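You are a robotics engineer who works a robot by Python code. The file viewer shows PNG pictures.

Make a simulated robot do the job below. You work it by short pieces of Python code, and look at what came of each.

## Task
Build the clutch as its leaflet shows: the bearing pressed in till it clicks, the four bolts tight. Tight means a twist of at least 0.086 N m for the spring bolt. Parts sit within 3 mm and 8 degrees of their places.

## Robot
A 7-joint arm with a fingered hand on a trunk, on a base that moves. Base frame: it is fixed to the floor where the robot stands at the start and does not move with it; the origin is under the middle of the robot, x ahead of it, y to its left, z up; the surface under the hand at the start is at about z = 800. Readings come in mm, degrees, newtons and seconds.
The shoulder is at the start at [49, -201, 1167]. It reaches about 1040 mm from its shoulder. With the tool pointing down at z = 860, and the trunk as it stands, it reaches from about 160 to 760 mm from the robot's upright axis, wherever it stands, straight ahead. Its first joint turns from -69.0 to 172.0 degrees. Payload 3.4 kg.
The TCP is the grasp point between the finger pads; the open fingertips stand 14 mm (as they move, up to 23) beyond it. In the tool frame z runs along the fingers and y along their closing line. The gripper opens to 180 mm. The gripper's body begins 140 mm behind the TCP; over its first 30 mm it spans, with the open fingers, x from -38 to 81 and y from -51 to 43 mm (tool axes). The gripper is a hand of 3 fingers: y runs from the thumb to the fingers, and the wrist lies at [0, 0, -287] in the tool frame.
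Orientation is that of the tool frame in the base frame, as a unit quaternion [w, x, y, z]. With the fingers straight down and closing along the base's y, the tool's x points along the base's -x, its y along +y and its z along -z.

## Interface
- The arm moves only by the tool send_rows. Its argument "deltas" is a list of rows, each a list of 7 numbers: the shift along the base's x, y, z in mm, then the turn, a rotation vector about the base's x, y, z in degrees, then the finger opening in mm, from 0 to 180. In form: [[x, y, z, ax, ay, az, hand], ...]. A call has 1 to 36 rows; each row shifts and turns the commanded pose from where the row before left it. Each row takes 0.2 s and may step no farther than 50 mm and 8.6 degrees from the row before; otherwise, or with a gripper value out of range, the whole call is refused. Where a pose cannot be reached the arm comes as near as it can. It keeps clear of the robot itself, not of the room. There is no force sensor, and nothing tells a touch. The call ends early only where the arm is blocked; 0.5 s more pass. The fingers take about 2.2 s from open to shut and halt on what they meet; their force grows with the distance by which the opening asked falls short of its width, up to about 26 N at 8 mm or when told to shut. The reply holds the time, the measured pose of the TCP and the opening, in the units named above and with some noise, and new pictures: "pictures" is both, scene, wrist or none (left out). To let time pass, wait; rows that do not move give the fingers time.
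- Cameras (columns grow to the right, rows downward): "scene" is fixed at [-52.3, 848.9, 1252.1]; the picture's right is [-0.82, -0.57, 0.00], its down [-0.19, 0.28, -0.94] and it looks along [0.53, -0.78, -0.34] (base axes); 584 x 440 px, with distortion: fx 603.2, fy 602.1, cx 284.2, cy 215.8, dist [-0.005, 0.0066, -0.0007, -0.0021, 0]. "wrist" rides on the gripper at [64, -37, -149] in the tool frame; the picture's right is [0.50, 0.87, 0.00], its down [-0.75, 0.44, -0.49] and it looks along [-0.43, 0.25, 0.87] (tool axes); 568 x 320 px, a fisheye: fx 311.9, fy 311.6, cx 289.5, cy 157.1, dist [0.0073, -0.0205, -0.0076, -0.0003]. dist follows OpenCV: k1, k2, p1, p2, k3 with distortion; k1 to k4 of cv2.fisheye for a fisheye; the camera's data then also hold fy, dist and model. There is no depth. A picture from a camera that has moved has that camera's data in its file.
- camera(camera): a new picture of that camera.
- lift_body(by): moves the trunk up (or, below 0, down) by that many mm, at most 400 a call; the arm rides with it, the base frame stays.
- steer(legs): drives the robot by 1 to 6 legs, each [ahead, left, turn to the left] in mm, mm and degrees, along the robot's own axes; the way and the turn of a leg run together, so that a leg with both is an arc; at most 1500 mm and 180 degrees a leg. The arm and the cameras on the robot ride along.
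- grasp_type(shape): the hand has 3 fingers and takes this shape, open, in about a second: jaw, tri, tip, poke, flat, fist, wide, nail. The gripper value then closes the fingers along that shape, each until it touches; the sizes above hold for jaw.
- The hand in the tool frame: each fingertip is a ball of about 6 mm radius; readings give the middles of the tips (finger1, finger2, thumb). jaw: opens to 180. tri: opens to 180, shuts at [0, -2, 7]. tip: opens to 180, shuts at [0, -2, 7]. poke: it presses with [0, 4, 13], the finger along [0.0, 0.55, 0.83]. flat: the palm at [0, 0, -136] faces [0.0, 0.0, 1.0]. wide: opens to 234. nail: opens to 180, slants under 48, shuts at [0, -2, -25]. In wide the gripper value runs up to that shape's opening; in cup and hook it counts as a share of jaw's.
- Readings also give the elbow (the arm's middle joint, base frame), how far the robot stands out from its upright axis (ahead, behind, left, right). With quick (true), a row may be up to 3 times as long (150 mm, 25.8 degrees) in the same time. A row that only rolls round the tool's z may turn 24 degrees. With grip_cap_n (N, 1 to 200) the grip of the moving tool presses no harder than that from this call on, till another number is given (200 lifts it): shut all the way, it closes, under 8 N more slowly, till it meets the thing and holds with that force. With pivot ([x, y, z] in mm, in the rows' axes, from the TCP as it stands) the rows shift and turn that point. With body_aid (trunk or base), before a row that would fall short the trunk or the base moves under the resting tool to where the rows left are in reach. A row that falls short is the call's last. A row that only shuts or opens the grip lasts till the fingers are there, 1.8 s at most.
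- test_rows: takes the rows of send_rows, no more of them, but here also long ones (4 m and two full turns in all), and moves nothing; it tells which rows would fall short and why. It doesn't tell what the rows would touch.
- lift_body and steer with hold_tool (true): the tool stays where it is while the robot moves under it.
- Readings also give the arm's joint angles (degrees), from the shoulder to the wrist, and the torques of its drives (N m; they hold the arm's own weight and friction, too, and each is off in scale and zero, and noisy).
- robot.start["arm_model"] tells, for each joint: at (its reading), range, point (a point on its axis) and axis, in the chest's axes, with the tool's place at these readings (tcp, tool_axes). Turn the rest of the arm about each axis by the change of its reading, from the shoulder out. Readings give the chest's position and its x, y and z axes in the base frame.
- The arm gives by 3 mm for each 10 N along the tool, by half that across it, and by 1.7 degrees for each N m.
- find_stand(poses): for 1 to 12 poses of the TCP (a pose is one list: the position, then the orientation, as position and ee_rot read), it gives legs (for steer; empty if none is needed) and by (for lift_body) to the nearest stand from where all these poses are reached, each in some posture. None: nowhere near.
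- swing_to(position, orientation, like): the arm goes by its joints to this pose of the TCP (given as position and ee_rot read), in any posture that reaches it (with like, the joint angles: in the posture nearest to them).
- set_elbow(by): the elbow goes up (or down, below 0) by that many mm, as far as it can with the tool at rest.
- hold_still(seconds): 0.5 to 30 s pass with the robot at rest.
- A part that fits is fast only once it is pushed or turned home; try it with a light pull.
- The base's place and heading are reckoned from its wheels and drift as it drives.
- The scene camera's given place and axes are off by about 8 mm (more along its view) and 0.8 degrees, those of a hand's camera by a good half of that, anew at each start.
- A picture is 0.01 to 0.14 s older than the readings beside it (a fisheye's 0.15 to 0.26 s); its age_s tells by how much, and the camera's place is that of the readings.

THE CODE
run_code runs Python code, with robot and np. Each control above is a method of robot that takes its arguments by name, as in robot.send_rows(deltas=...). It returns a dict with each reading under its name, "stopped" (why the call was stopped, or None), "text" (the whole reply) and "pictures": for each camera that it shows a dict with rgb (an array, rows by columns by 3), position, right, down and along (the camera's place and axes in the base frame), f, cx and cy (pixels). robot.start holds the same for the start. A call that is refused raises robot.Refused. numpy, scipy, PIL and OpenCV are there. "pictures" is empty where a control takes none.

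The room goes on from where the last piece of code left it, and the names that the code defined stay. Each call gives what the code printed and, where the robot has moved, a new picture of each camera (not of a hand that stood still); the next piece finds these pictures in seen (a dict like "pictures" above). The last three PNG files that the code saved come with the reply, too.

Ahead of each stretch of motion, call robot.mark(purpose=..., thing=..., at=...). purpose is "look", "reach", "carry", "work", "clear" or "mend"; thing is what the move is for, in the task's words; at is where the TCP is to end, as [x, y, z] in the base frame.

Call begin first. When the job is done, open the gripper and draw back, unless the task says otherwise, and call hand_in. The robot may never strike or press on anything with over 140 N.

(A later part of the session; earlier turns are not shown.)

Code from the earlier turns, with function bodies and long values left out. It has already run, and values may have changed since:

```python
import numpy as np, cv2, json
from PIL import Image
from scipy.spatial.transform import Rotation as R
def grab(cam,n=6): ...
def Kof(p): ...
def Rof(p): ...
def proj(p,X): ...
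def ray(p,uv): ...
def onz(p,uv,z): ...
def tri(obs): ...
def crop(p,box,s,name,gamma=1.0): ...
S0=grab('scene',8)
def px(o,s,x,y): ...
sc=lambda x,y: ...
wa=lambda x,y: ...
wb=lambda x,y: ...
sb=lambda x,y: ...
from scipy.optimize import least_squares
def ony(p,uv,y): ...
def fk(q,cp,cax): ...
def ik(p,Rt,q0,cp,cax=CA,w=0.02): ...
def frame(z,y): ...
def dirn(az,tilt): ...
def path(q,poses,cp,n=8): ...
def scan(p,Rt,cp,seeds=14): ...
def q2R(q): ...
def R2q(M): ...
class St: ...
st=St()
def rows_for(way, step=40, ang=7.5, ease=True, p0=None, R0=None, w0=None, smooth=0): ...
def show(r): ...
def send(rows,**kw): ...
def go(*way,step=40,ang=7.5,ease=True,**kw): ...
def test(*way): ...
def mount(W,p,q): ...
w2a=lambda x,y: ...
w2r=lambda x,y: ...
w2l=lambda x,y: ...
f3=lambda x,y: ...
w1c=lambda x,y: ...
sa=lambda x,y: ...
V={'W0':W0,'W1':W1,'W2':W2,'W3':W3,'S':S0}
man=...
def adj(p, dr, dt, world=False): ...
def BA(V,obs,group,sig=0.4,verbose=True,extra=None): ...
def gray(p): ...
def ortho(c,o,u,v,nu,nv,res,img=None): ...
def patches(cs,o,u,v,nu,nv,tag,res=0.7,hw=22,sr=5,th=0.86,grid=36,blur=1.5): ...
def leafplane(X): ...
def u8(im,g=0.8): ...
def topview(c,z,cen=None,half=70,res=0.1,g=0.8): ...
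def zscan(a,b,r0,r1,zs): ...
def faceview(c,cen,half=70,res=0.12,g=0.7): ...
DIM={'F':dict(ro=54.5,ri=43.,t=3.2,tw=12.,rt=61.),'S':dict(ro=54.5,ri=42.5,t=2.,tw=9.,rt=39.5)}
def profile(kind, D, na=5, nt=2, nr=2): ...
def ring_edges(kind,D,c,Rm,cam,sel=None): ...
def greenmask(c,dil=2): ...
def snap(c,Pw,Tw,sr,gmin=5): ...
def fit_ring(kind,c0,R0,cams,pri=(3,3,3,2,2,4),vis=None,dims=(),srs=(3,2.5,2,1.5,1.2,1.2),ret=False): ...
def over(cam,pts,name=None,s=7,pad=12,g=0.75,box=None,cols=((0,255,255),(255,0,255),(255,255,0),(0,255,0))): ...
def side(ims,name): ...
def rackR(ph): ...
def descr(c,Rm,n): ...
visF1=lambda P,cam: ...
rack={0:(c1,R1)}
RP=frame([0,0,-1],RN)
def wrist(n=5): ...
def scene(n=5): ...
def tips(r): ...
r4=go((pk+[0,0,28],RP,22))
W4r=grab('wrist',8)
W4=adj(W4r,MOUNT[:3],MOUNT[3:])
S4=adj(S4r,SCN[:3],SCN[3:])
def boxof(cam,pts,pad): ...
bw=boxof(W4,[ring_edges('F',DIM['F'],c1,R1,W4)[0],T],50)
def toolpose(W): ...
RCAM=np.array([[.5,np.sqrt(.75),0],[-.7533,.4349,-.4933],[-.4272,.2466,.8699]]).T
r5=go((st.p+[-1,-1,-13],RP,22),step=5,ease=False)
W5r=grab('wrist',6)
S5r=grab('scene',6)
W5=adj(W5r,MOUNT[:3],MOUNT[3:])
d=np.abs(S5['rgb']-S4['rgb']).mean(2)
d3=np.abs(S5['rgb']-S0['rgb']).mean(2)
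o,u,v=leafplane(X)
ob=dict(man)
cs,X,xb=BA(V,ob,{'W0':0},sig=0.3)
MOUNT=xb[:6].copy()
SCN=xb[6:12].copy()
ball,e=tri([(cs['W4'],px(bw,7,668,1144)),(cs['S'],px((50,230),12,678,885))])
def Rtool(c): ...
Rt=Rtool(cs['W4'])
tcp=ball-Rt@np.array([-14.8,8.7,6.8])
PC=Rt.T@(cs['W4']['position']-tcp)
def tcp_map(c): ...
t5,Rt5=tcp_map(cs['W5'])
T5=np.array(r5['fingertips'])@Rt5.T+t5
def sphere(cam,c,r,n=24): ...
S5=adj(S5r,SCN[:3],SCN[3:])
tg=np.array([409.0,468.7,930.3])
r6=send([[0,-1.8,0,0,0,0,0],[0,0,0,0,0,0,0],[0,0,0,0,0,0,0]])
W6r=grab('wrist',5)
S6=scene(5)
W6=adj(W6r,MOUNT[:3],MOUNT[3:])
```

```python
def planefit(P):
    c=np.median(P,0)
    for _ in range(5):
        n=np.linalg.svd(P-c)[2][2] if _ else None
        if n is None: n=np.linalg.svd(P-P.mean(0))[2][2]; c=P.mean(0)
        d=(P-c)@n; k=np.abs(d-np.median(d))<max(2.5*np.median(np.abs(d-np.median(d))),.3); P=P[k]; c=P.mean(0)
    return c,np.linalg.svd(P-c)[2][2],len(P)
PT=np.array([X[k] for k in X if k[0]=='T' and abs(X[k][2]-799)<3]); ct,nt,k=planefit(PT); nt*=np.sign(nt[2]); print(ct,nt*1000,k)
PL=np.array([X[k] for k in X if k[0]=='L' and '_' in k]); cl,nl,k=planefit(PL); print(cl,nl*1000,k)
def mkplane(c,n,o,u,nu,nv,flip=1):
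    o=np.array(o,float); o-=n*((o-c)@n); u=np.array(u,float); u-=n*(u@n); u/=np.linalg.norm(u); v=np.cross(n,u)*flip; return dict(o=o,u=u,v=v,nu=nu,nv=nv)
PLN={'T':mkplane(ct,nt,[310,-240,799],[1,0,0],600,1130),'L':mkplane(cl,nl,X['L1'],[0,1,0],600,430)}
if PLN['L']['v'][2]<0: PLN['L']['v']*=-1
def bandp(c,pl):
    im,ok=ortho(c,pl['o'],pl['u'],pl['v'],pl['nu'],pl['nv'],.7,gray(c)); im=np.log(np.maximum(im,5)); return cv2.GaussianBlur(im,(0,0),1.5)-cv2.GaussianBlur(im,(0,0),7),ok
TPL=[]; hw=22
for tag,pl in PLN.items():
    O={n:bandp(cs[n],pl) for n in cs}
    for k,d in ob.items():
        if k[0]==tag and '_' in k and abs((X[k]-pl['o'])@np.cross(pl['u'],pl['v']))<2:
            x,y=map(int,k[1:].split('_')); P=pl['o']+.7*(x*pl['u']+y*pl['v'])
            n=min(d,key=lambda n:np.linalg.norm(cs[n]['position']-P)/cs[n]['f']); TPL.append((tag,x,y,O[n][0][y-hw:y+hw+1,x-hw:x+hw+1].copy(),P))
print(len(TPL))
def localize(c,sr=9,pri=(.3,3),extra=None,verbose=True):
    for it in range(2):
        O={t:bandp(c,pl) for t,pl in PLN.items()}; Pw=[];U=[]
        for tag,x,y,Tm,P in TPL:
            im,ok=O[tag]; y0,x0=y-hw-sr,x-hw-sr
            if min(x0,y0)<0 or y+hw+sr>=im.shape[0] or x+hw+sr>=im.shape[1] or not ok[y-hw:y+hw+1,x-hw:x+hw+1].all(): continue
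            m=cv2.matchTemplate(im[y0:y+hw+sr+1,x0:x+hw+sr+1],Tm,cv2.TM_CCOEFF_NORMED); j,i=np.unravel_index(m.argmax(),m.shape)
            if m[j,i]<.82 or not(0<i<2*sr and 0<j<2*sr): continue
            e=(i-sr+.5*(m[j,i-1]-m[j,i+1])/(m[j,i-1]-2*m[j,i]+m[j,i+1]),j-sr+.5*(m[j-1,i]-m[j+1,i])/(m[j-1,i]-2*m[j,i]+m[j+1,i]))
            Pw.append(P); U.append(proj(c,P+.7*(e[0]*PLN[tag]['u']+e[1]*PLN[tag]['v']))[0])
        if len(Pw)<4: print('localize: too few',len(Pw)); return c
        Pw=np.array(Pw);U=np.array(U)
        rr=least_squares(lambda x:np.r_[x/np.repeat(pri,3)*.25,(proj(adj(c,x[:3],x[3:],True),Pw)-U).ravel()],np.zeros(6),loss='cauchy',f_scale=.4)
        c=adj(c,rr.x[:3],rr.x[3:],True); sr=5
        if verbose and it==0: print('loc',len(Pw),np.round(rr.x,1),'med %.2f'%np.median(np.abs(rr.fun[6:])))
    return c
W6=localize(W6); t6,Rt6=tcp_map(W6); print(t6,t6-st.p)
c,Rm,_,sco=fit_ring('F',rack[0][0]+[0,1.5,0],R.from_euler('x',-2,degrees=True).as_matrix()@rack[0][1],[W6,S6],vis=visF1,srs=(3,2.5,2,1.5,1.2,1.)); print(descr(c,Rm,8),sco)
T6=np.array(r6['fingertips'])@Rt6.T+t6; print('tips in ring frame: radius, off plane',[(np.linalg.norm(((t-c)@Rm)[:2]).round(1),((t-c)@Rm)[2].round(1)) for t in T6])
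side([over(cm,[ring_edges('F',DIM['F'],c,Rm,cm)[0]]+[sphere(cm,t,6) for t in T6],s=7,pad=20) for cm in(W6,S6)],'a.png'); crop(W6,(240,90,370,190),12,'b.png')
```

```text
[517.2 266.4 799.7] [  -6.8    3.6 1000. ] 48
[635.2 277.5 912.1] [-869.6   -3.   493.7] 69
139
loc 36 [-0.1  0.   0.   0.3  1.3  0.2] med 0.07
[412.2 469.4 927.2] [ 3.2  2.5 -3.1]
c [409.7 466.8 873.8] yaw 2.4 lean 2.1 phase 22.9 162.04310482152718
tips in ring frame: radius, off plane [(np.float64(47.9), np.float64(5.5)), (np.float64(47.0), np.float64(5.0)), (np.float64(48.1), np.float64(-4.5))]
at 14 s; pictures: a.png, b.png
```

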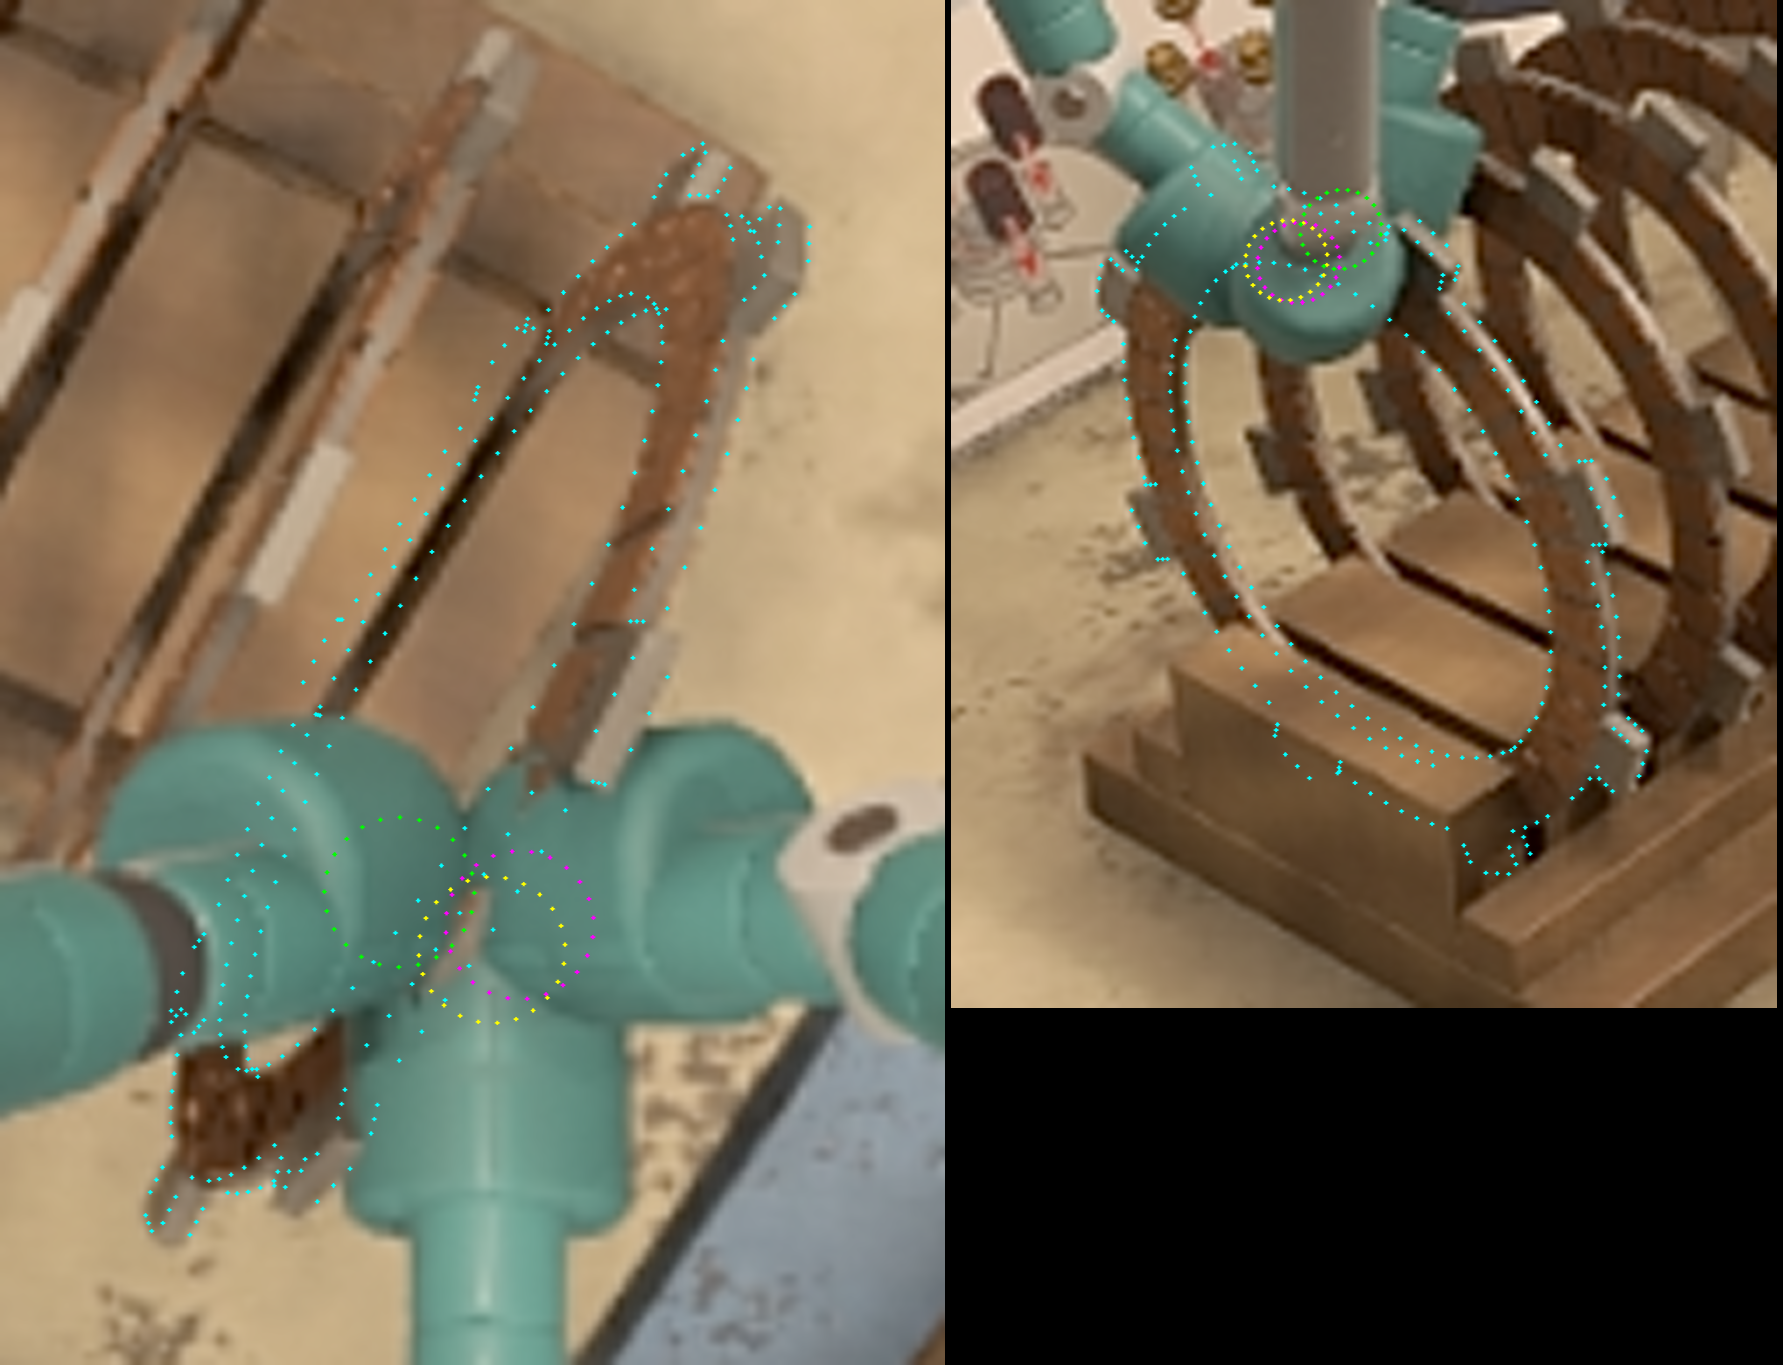

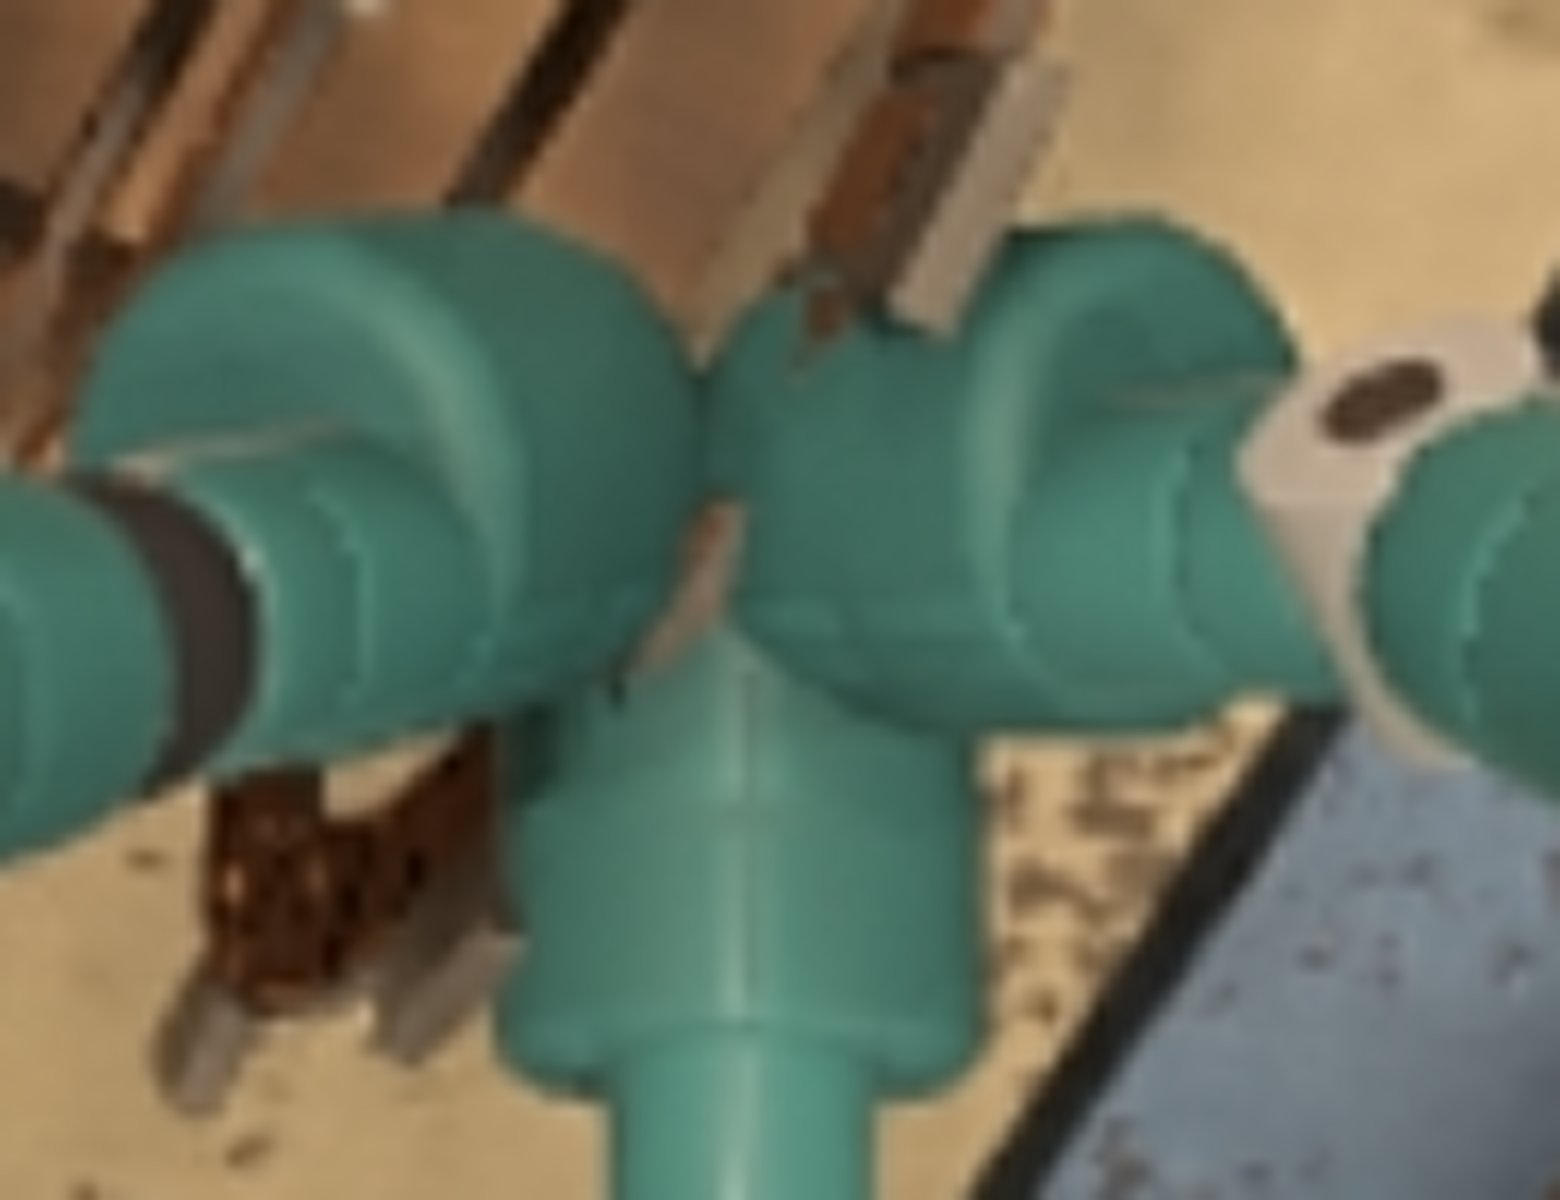

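```python
robot.mark(purpose='carry',thing='friction plate',at=[394,138,886])
r7=go((st.p+[0,-1.5,10],None,0),(st.p+[0,-2,40],None,0),(st.p+[0,-2,128],None,0),step=30)
print(r7['fingertips'])
inh=((c-t6)@Rt6,Rt6.T@Rm)
def look(n=5):
    W=localize(wrist(n)); S=scene(n); t,Rt=tcp_map(W); print('tcp map',t,'minus cmd',t-st.p,'rot',np.degrees(R.from_matrix(Rt@st.R.T).as_rotvec())); return W,S,t,Rt
def inhand(kind,inh,W,S,t,Rt,name='a.png',pri=(2,2,2,3,3,3),srs=(4,3,2.5,2,1.5,1.2,1.),vis=None,s=7):
    c,Rm,_,sco=fit_ring(kind,t+Rt@inh[0],Rt@inh[1],[W,S],pri=pri,srs=srs,vis=vis); out=((c-t)@Rt,Rt.T@Rm); n=out[1][:,2]*np.sign(out[1][1,2]); e=out[1][:,0]
    print('in hand: centre',out[0],'sag %.1f roll %.1f'%(np.degrees(np.arcsin(-n[2])),np.degrees(np.arcsin(n[0]))),'phase %.1f'%(np.degrees(np.arctan2(-e[0],-e[2]))%(45 if kind=='F' else 30)),'score %.0f'%sco)
    if name: side([over(cm,ring_edges(kind,DIM[kind],c,Rm,cm)[0],s=s,pad=15) for cm in(W,S)],name)
    return out,c,Rm
W7,S7,t7,Rt7=look(); inh,c,Rm=inhand('F',inh,W7,S7,t7,Rt7)
```

```text
t 15.6 pos [409.0, 463.1, 1057.5] dp [ 0.  -1.8 -0.8] dR [0.3 0.1 0.1] w 3.3 q [ 110.   -3.  -84.   64.  101. -101.  -19.]  
[[2.3, 4.5, 5.8], [-1.2, 4.0, 6.8], [0.2, -5.5, 5.3]]
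loc 73 [ 0.1 -0.2  0.   0.8 -0.3 -1.1] med 0.05
tcp map [ 411.   468.1 1054. ] minus cmd [ 2.   3.2 -4.3] rot [ 0.5 -0.   0.1]
in hand: centre [ 0.5 -2.5 52.3] sag -2.1 roll 1.3 phase 21.1 score 225
at 16 s; pictures: scene, wrist, a.png
```

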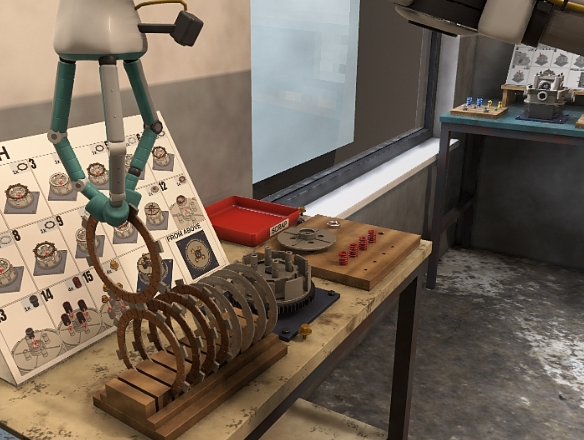

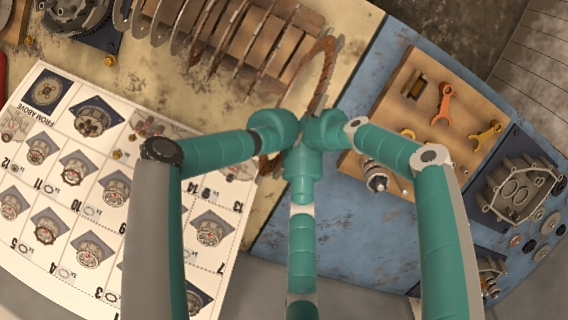

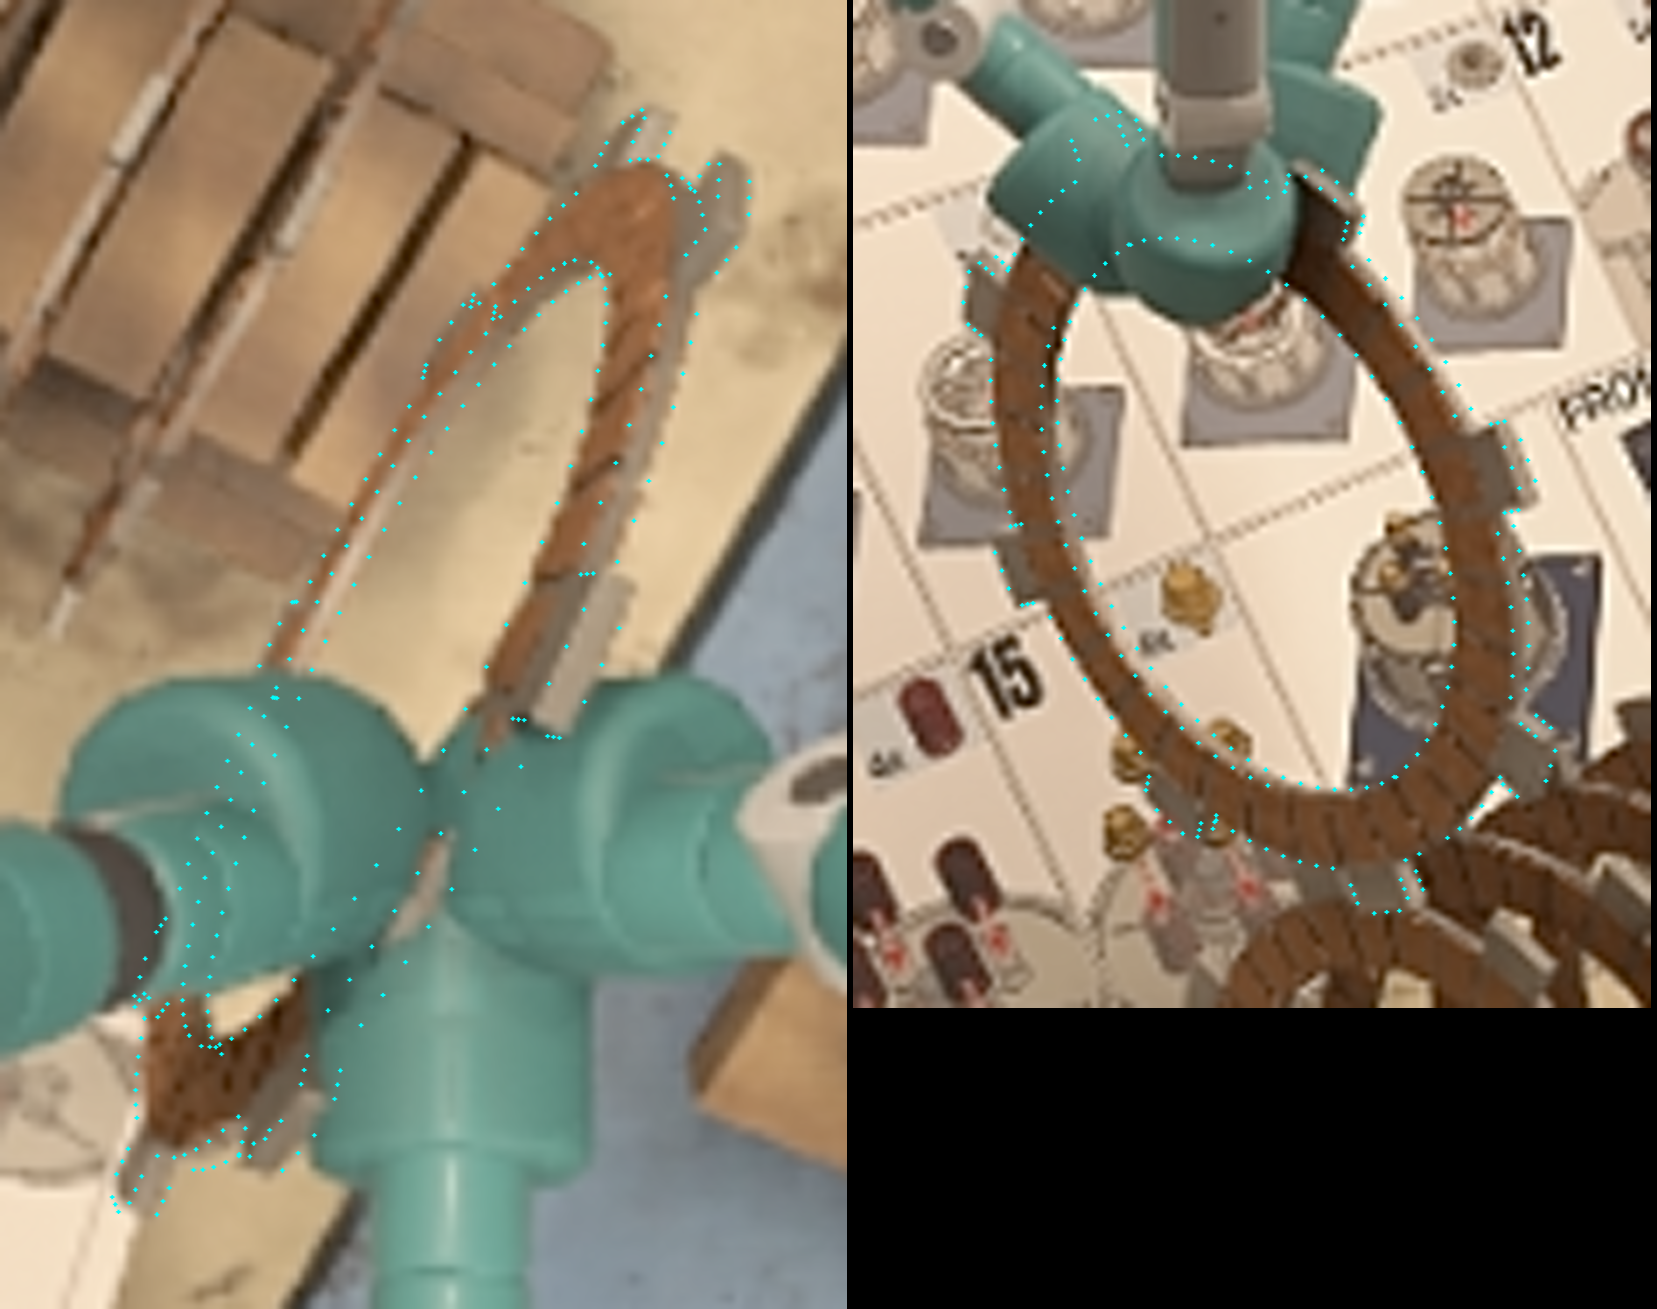

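```python
im=crop(W7,(0,150,260,320),6,None); Image.fromarray(im[::-1,::-1]).save('a.png')
def AT(az,tilt):
    a,t=np.radians([az,tilt]); return frame(dirn(az,tilt),[-np.cos(a)*np.sin(t),-np.sin(a)*np.sin(t),-np.cos(t)])
def sm(s): return s*s*(3-2*s)
def curve_rows(fn,n,p0=None,R0=None):
    p=st.p if p0 is None else p0; Rm=st.R if R0 is None else R0; rows=[]
    for k in range(1,n+1):
        p2,R2,w=fn(k/n); rows.append([float(x) for x in(*(p2-p),*np.degrees(R.from_matrix(R2@Rm.T).as_rotvec()),w)]); p,Rm=p2,R2
    return rows
def resample(P,Rs,Ws,step=42,ang=7.8,ease=True):
    # dense path -> rows of even pace, gentle at both ends
    P=np.array(P); rr=R.from_matrix(np.array(Rs)); d=np.maximum(np.maximum(np.linalg.norm(np.diff(P,axis=0),axis=1)/step,np.degrees((rr[1:]*rr[:-1].inv()).magnitude())/ang),np.abs(np.diff(Ws))/17)+1e-9
    u=np.r_[0,np.cumsum(d)]; n=max(1,int(np.ceil(u[-1]-(.9 if ease else 0)))); w=np.r_[.5,np.ones(n),.4] if ease else np.ones(n); uu=np.cumsum(w)/w.sum()*u[-1]; uu[-1]=u[-1]
    from scipy.spatial.transform import Slerp
    Q=Slerp(u,rr)(np.minimum(uu,u[-1])).as_matrix(); PP=np.stack([np.interp(uu,u,P[:,k]) for k in range(3)],1); WW=np.interp(uu,u,Ws)
    return curve_rows(lambda s:(PP[round(s*len(uu))-1],Q[round(s*len(uu))-1],WW[round(s*len(uu))-1]),len(uu),P[0],Rs[0])
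def bez(pts,s):
    pts=[np.array(p,float) for p in pts]
    while len(pts)>1: pts=[a*(1-s)+b*s for a,b in zip(pts[:-1],pts[1:])]
    return pts[0]
def carry_path(p0,p1,az1,t1,az0=-92.3,t0=90,n=60):
    P=[];Rs=[]
    for s_ in np.linspace(0,1,n):
        P.append(bez([p0,p0+[-10,-.3*(p0[1]-p1[1]),10],np.r_[p1[0]-10,p1[1]+.1*(p0[1]-p1[1]),p0[2]-15],p1],s_)); Rs.append(AT(az0+(az1-az0)*s_,t0+(t1-t0)*s_))
    return P,Rs
def ringpts(p,Rt,inh,r=62):
    a=np.linspace(0,2*np.pi,24); return (np.c_[r*np.cos(a),r*np.sin(a),0*a]@inh[1].T+inh[0])@Rt.T+p
Cb=np.mean([X[k] for k in('P1','P2','P3','P4')],0); print(Cb)
p1=np.r_[Cb[:2],918]-AT(24,10)@inh[0]-[2,2,-3]
P,Rs=carry_path(st.p,p1,24,10); Rs[0]=st.R
for p,Rt in list(zip(P,Rs))[::6]:
    q=ringpts(p,Rt,inh); o_=q[q[:,1]>255]; print(p,'low %.0f'%q[:,2].min(),'over rack %.0f'%(o_[:,2].min() if len(o_) else 0))
rows=resample(P,Rs,np.zeros(len(P))); print(len(rows),robot.test_rows(deltas=rows)['text'])
```

```text
[438.6 158.4 886.7]
[ 409.   464.9 1058.3] low 944 over rack 944
[ 405.7  432.  1060.2] low 948 over rack 948
[ 402.   394.6 1059.6] low 951 over rack 951
[ 398.2  354.4 1056.1] low 954 over rack 954
[ 394.5  313.1 1049.4] low 956 over rack 956
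[ 391.2  272.3 1039.1] low 956 over rack 963
[ 388.6  233.7 1024.9] low 953 over rack 975
[ 386.9  198.9 1006.4] low 948 over rack 0
[386.3 169.6 983.2] low 939 over rack 0
[387.1 147.5 955.1] low 927 over rack 0
20 every row is in reach
fingertips at the last pose, as now bent (base frame): [[396.0, 134.0, 922.0], [394.0, 137.0, 922.0], [396.0, 137.0, 932.0]]
at 16 s; pictures: scene, wrist, a.png
```

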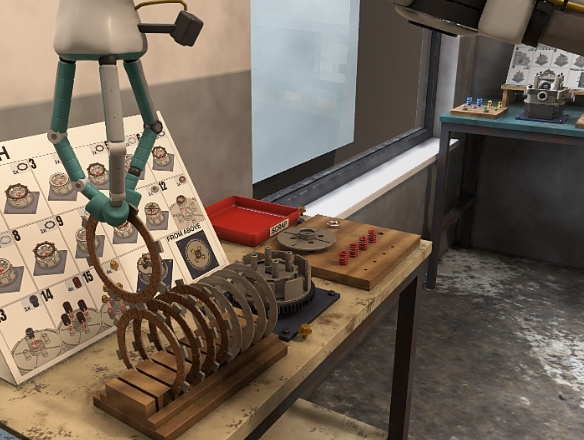

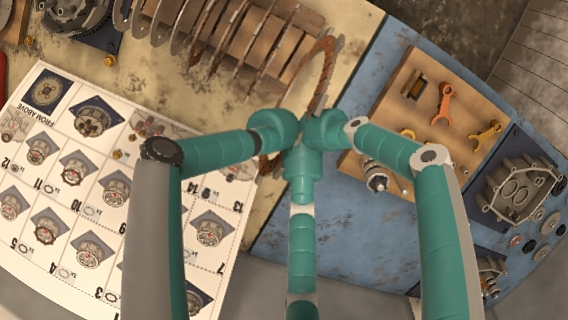

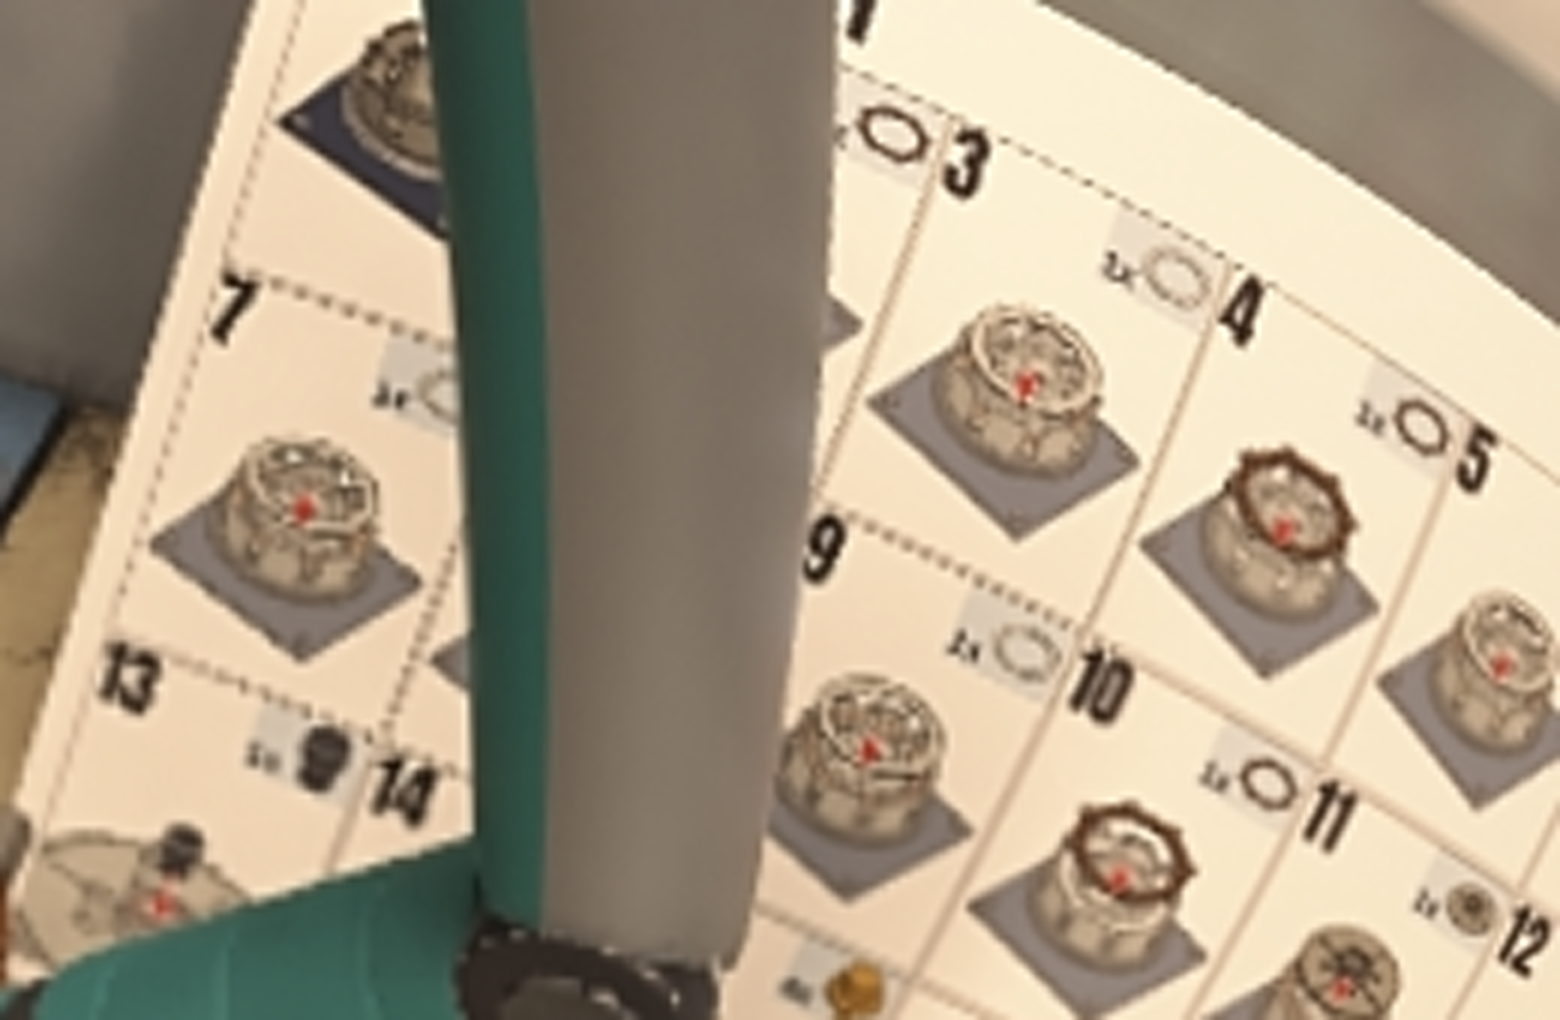

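```python
p1=np.r_[Cb[:2],940]-AT(24,10)@inh[0]-[2,2,-3]
P,Rs=carry_path(st.p,p1,24,10); Rs[0]=st.R
r8=send(resample(P,Rs,np.zeros(len(P)))); print(r8['fingertips'],r8['elbow'])
W8r=grab('wrist',6); W8=localize(adj(W8r,MOUNT[:3],MOUNT[3:])); S8=scene(6); t8,Rt8=tcp_map(W8); print(t8,t8-st.p,np.degrees(R.from_matrix(Rt8@st.R.T).as_rotvec()))
inh8,c,Rm=inhand('F',inh,W8,S8,t8,Rt8); crop(W8,(0,0,568,320),3,'b.png')
```

```text
t 20.3 pos [389.0, 131.7, 948.1] dp [ 0.  -4.  -1.5] dR [-0.1  0.1 -0.1] w 3.1 q [  85.   77. -117.  123.  -53.  -33.  -52.]  
[[3.6, 2.2, 6.3], [-0.1, 2.7, 5.1], [-0.3, -5.4, 5.7]] [-70.9, -244.6, 1134.9]
loc 25 [-0.7 -0.3 -0.6 -1.1  3.2  5. ] med 0.08
[390.3 137.9 948.2] [ 1.3  2.2 -1.4] [-0.9 -0.1 -0.8]
in hand: centre [ 1.  -1.3 53. ] sag -1.7 roll 3.9 phase 21.7 score 134
at 20 s; pictures: scene, wrist, a.png, b.png
```

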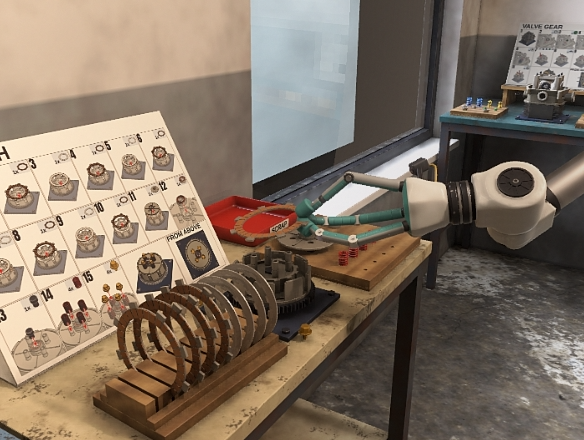

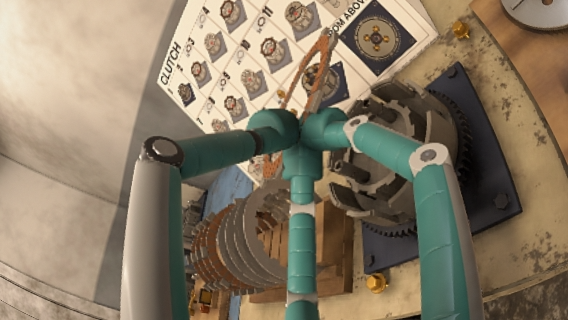

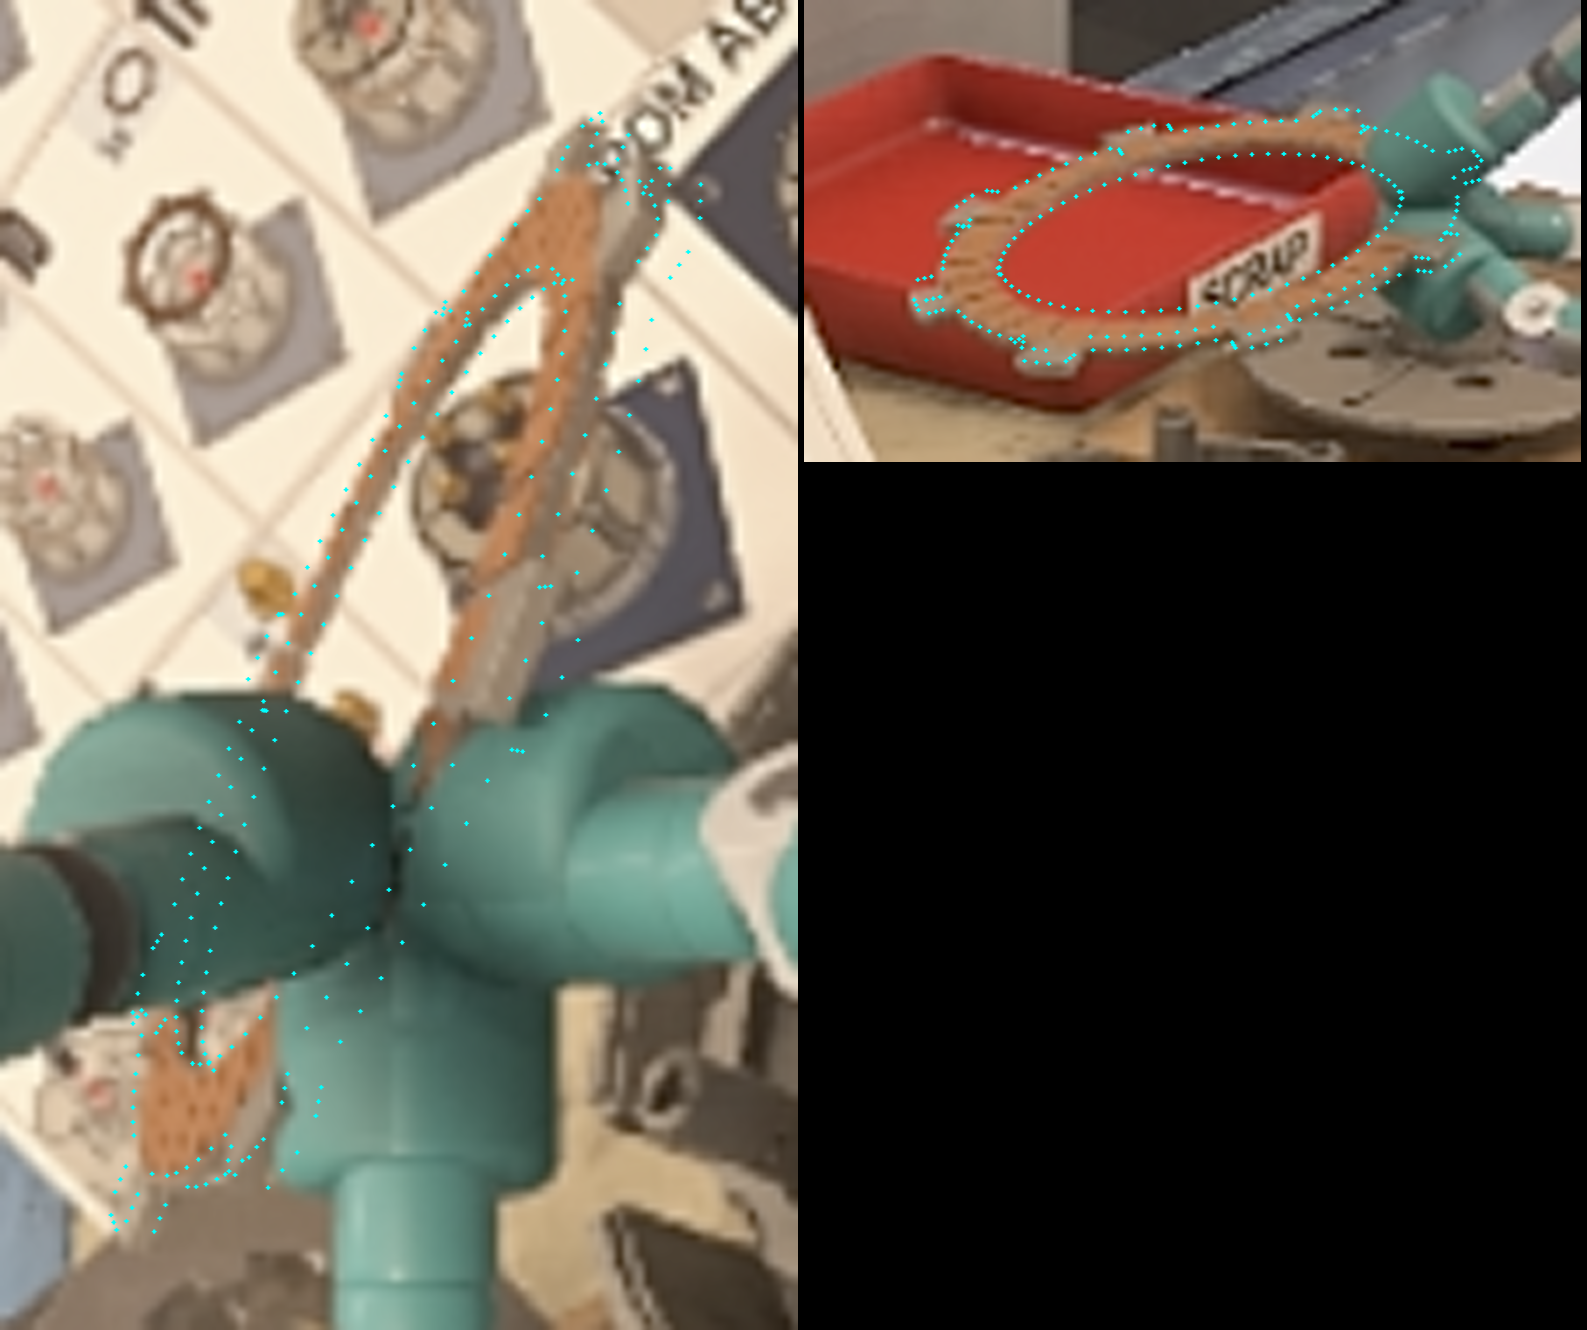

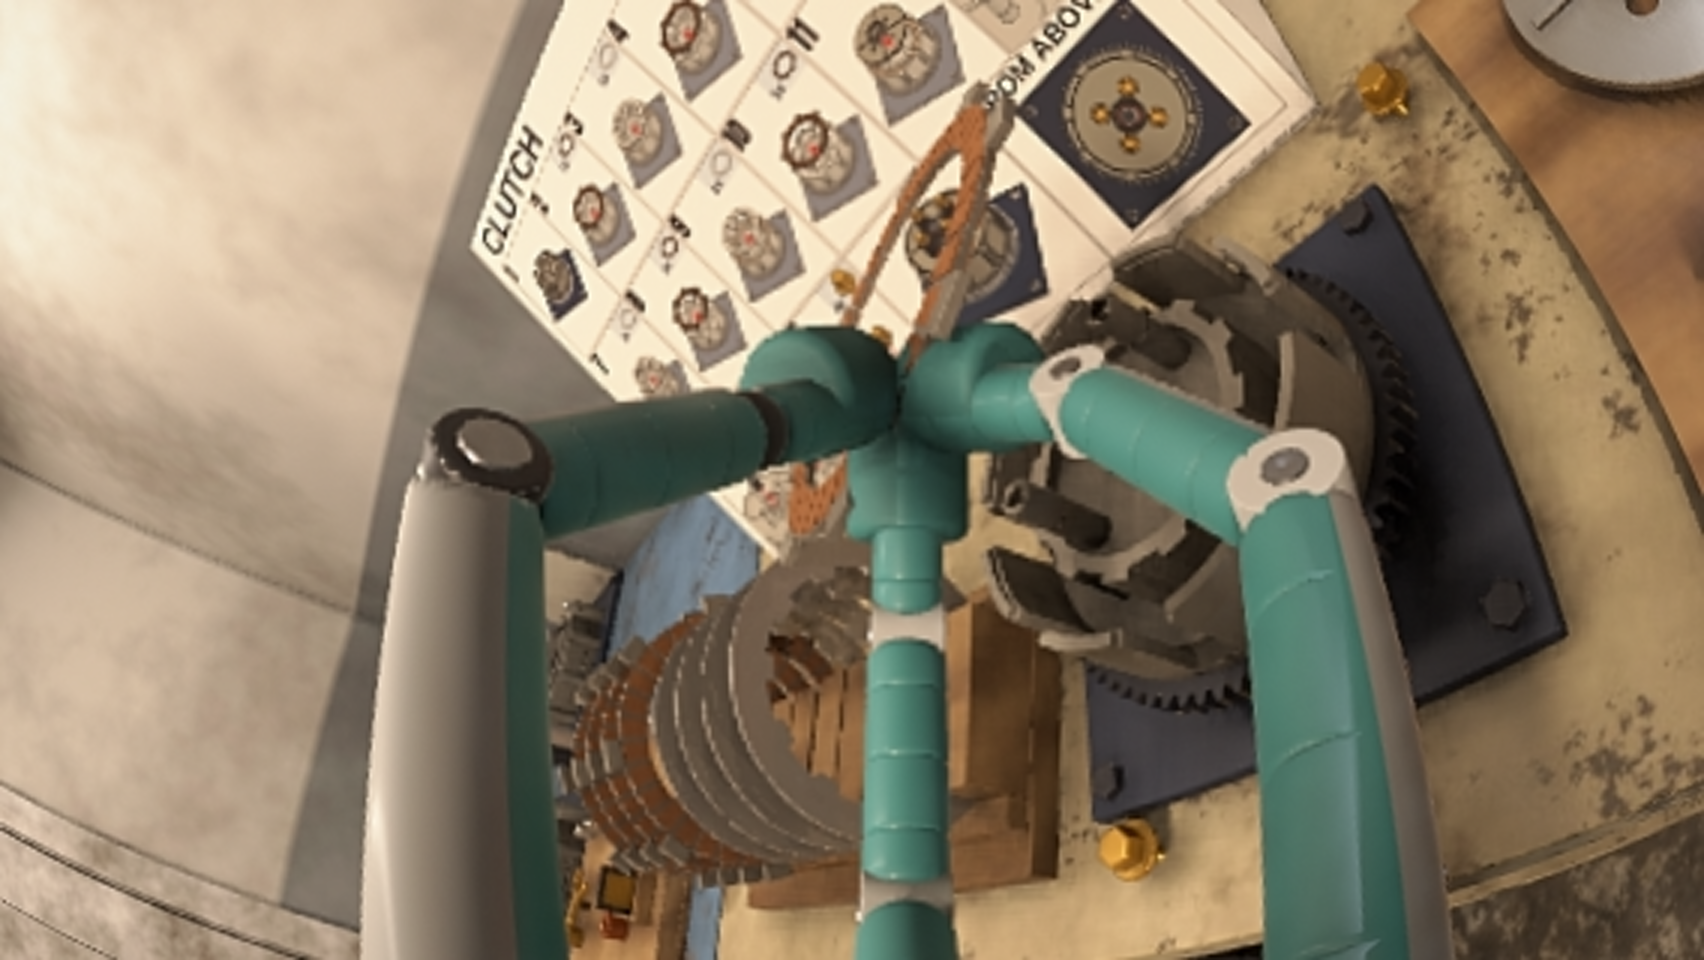

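```python
def rawof(c): # undo the mount correction on an unlocalized copy
    return c
def BA2(V,obs,group,sig=0.3,pv=(.15,.9)):
    from scipy.sparse import lil_matrix
    from scipy.optimize._numdiff import approx_derivative, group_columns
    names=[n for n in V if n[0]=='W']; pn=list(obs); X0=np.array([tri([(CS0[v],uv) for v,uv in obs[k].items()])[0] for k in pn])
    gs=sorted(set(group.values())); byv={v:[(i,obs[k][v]) for i,k in enumerate(pn) if v in obs[k]] for v in V}
    nv=len(names); n0=12+6*nv+4*len(gs)+4
    iT=[i for i,k in enumerate(pn) if k[0]=='T' and abs(X0[i,2]-799.5)<4]; iL=[i for i,k in enumerate(pn) if k[0]=='L' and '_' in k and abs((X0[i]-cl)@nl)<4]
    def cams(x):
        out={'S':adj(V['S'],x[6:9],x[9:12])}
        for i,n in enumerate(names):
            c=adj(V[n],x[0:3],x[3:6]); e=x[12+6*i:18+6*i]; c=adj(c,e[:3],e[3:],True)
            if n in group:
                j=12+6*nv+4*gs.index(group[n]); g=x[j:j+4]; Rz=R.from_euler('z',g[3],degrees=True).as_matrix(); o=np.array([440,160,0.])
                c=adj(c,[0,0,g[3]],Rz@(c['position']-o)+o+g[:3]-c['position'],True)
            out[n]=c
        return out
    pri=np.r_[[.5]*3,[4]*3,[.8]*3,[8,8,12],np.tile([pv[0]]*3+[pv[1]]*3,nv),np.tile([6,6,2,.6],len(gs)),[20,2,2,20]]
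    def f(x):
        cs=cams(x); X=x[n0:].reshape(-1,3); res=[x[:n0]/pri]
        for v,l in byv.items():
            if l: res.append(((proj(cs[v],X[[i for i,_ in l]])-np.array([u for _,u in l]))/sig).ravel())
        res.append((X[iT,2]-800-x[n0-4])/.2); n=R.from_rotvec(np.radians([0,x[n0-3],x[n0-2]])).apply(nl); res.append(((X[iL]-cl)@n-x[n0-1])/.2)
        return np.concatenate(res)
    x=np.r_[np.zeros(n0),X0.ravel()]; x[:6]=MOUNT; x[6:12]=SCN
    m=len(f(x)); Sp=lil_matrix((m,n0+X0.size)); Sp[:,:n0]=1; k=n0
    for v,l in byv.items():
        for i,_ in l: Sp[k:k+2,n0+3*i:n0+3*i+3]=1; k+=2
    for i in iT+iL: Sp[k,n0+3*i:n0+3*i+3]=1; k+=1
    Sp=Sp.tocsr(); gr=group_columns(Sp)
    for it in range(25):
        r0=f(x); J=approx_derivative(f,x,method='2-point',abs_step=1e-4,sparsity=(Sp,gr)).toarray()
        w=np.ones(m); w[n0:]=1/np.sqrt(1+(r0[n0:]/(max(1,10-3*it)))**2); Jw=J*w[:,None]
        H=Jw.T@Jw+1e-6*np.eye(len(x)); dx=-np.linalg.solve(H,Jw.T@(r0*w)); x+=dx
        if np.abs(dx[:n0]).max()<2e-3 and it>4: break
    sd=np.sqrt(np.diag(np.linalg.inv(H)))
    with np.printoptions(precision=2):
        print('mount',x[:6],sd[:6]);print('scene',x[6:12],sd[6:12]); print('per view',x[12:12+6*nv].reshape(-1,6)); print('drift, planes',x[12+6*nv:n0]); print('median px',np.median(np.abs(f(x)[n0:]))*sig)
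    return cams(x),dict(zip(pn,x[n0:].reshape(-1,3))),x[:n0]
def withpose(c,raw):
    q=dict(c); q.update({k:raw[k] for k in('position','right','down','along')}); return q
V['W6']=W6r; V['W8']=W8r; CS0=dict(cs); CS0['W6']=W6; CS0['W8']=W8
ob=dict(man)
for tag,pl in PLN.items(): ob.update(patches(CS0,pl['o'],pl['u'],pl['v'],pl['nu'],pl['nv'],tag,grid=28 if tag=='T' else 44,th=.84))
print(len(ob),{n:(sum(n in d for k,d in ob.items() if k[0]=='T'),sum(n in d for k,d in ob.items() if k[0]=='L')) for n in V})
cs2,X2,xb2=BA2(V,ob,{'W0':0})
for k in man: print(k,X2[k])
```

```text
279 {'W0': (59, 90), 'W1': (41, 59), 'W2': (60, 51), 'W3': (32, 43), 'S': (20, 88), 'W4': (88, 34), 'W5': (98, 32), 'W6': (92, 28), 'W8': (6, 41)}
mount [-0.46 -0.06 -0.09 -2.75 -1.27 -1.29] [0.08 0.08 0.12 1.33 0.96 3.27]
scene [-0.05  0.82 -0.09 -7.59  2.31  9.67] [0.06 0.12 0.06 2.85 2.81 2.2 ]
per view [[-0.02 -0.07 -0.01 -0.03 -0.04  0.21]
 [-0.04 -0.13 -0.17  1.78 -1.91  0.04]
 [-0.02 -0.02 -0.01  0.1   0.09 -1.44]
 [ 0.01  0.    0.06 -0.71  0.69  0.01]
 [ 0.05 -0.03 -0.03 -0.01  0.23 -1.57]
 [ 0.04  0.11 -0.04 -0.58  0.51  1.82]
 [ 0.01  0.02  0.08 -0.31  0.8   0.4 ]
 [-0.12 -0.08 -0.04 -0.35 -0.37  0.58]]
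drift, planes [-1.15 -1.82  1.05 -0.16 -2.68  0.39  0.37 -1.87]
median px 0.0393404138360245
P1 [420.6 137.9 884.6]
P2 [419.6 175.7 884.6]
P3 [457.7 177.3 884.4]
P4 [458.8 138.9 884.5]
B2 [525.6 235.7 815.3]
L1 [576.9  87.8 801.8]
L2 [572.1 507.4 802.4]
LA [597.7 147.  841.8]
L11 [644.4 197.4 924.5]
L9 [642.  331.5 921.9]
L8 [641.2 398.7 920.8]
BP [357.7 234.9 801.8]
BB [368.  224.7 808.7]
RK [343.3 258.2 811. ]
RK2 [350.4 481.1 810.3]
BL [435.4 255.7 837.9]
BC [363.1  74.9 803.6]
BR [ 504.  -155.1  826.6]
SP [402.3  -4.8 838.9]
at 20 s; pictures: none, as the robot has not moved
```

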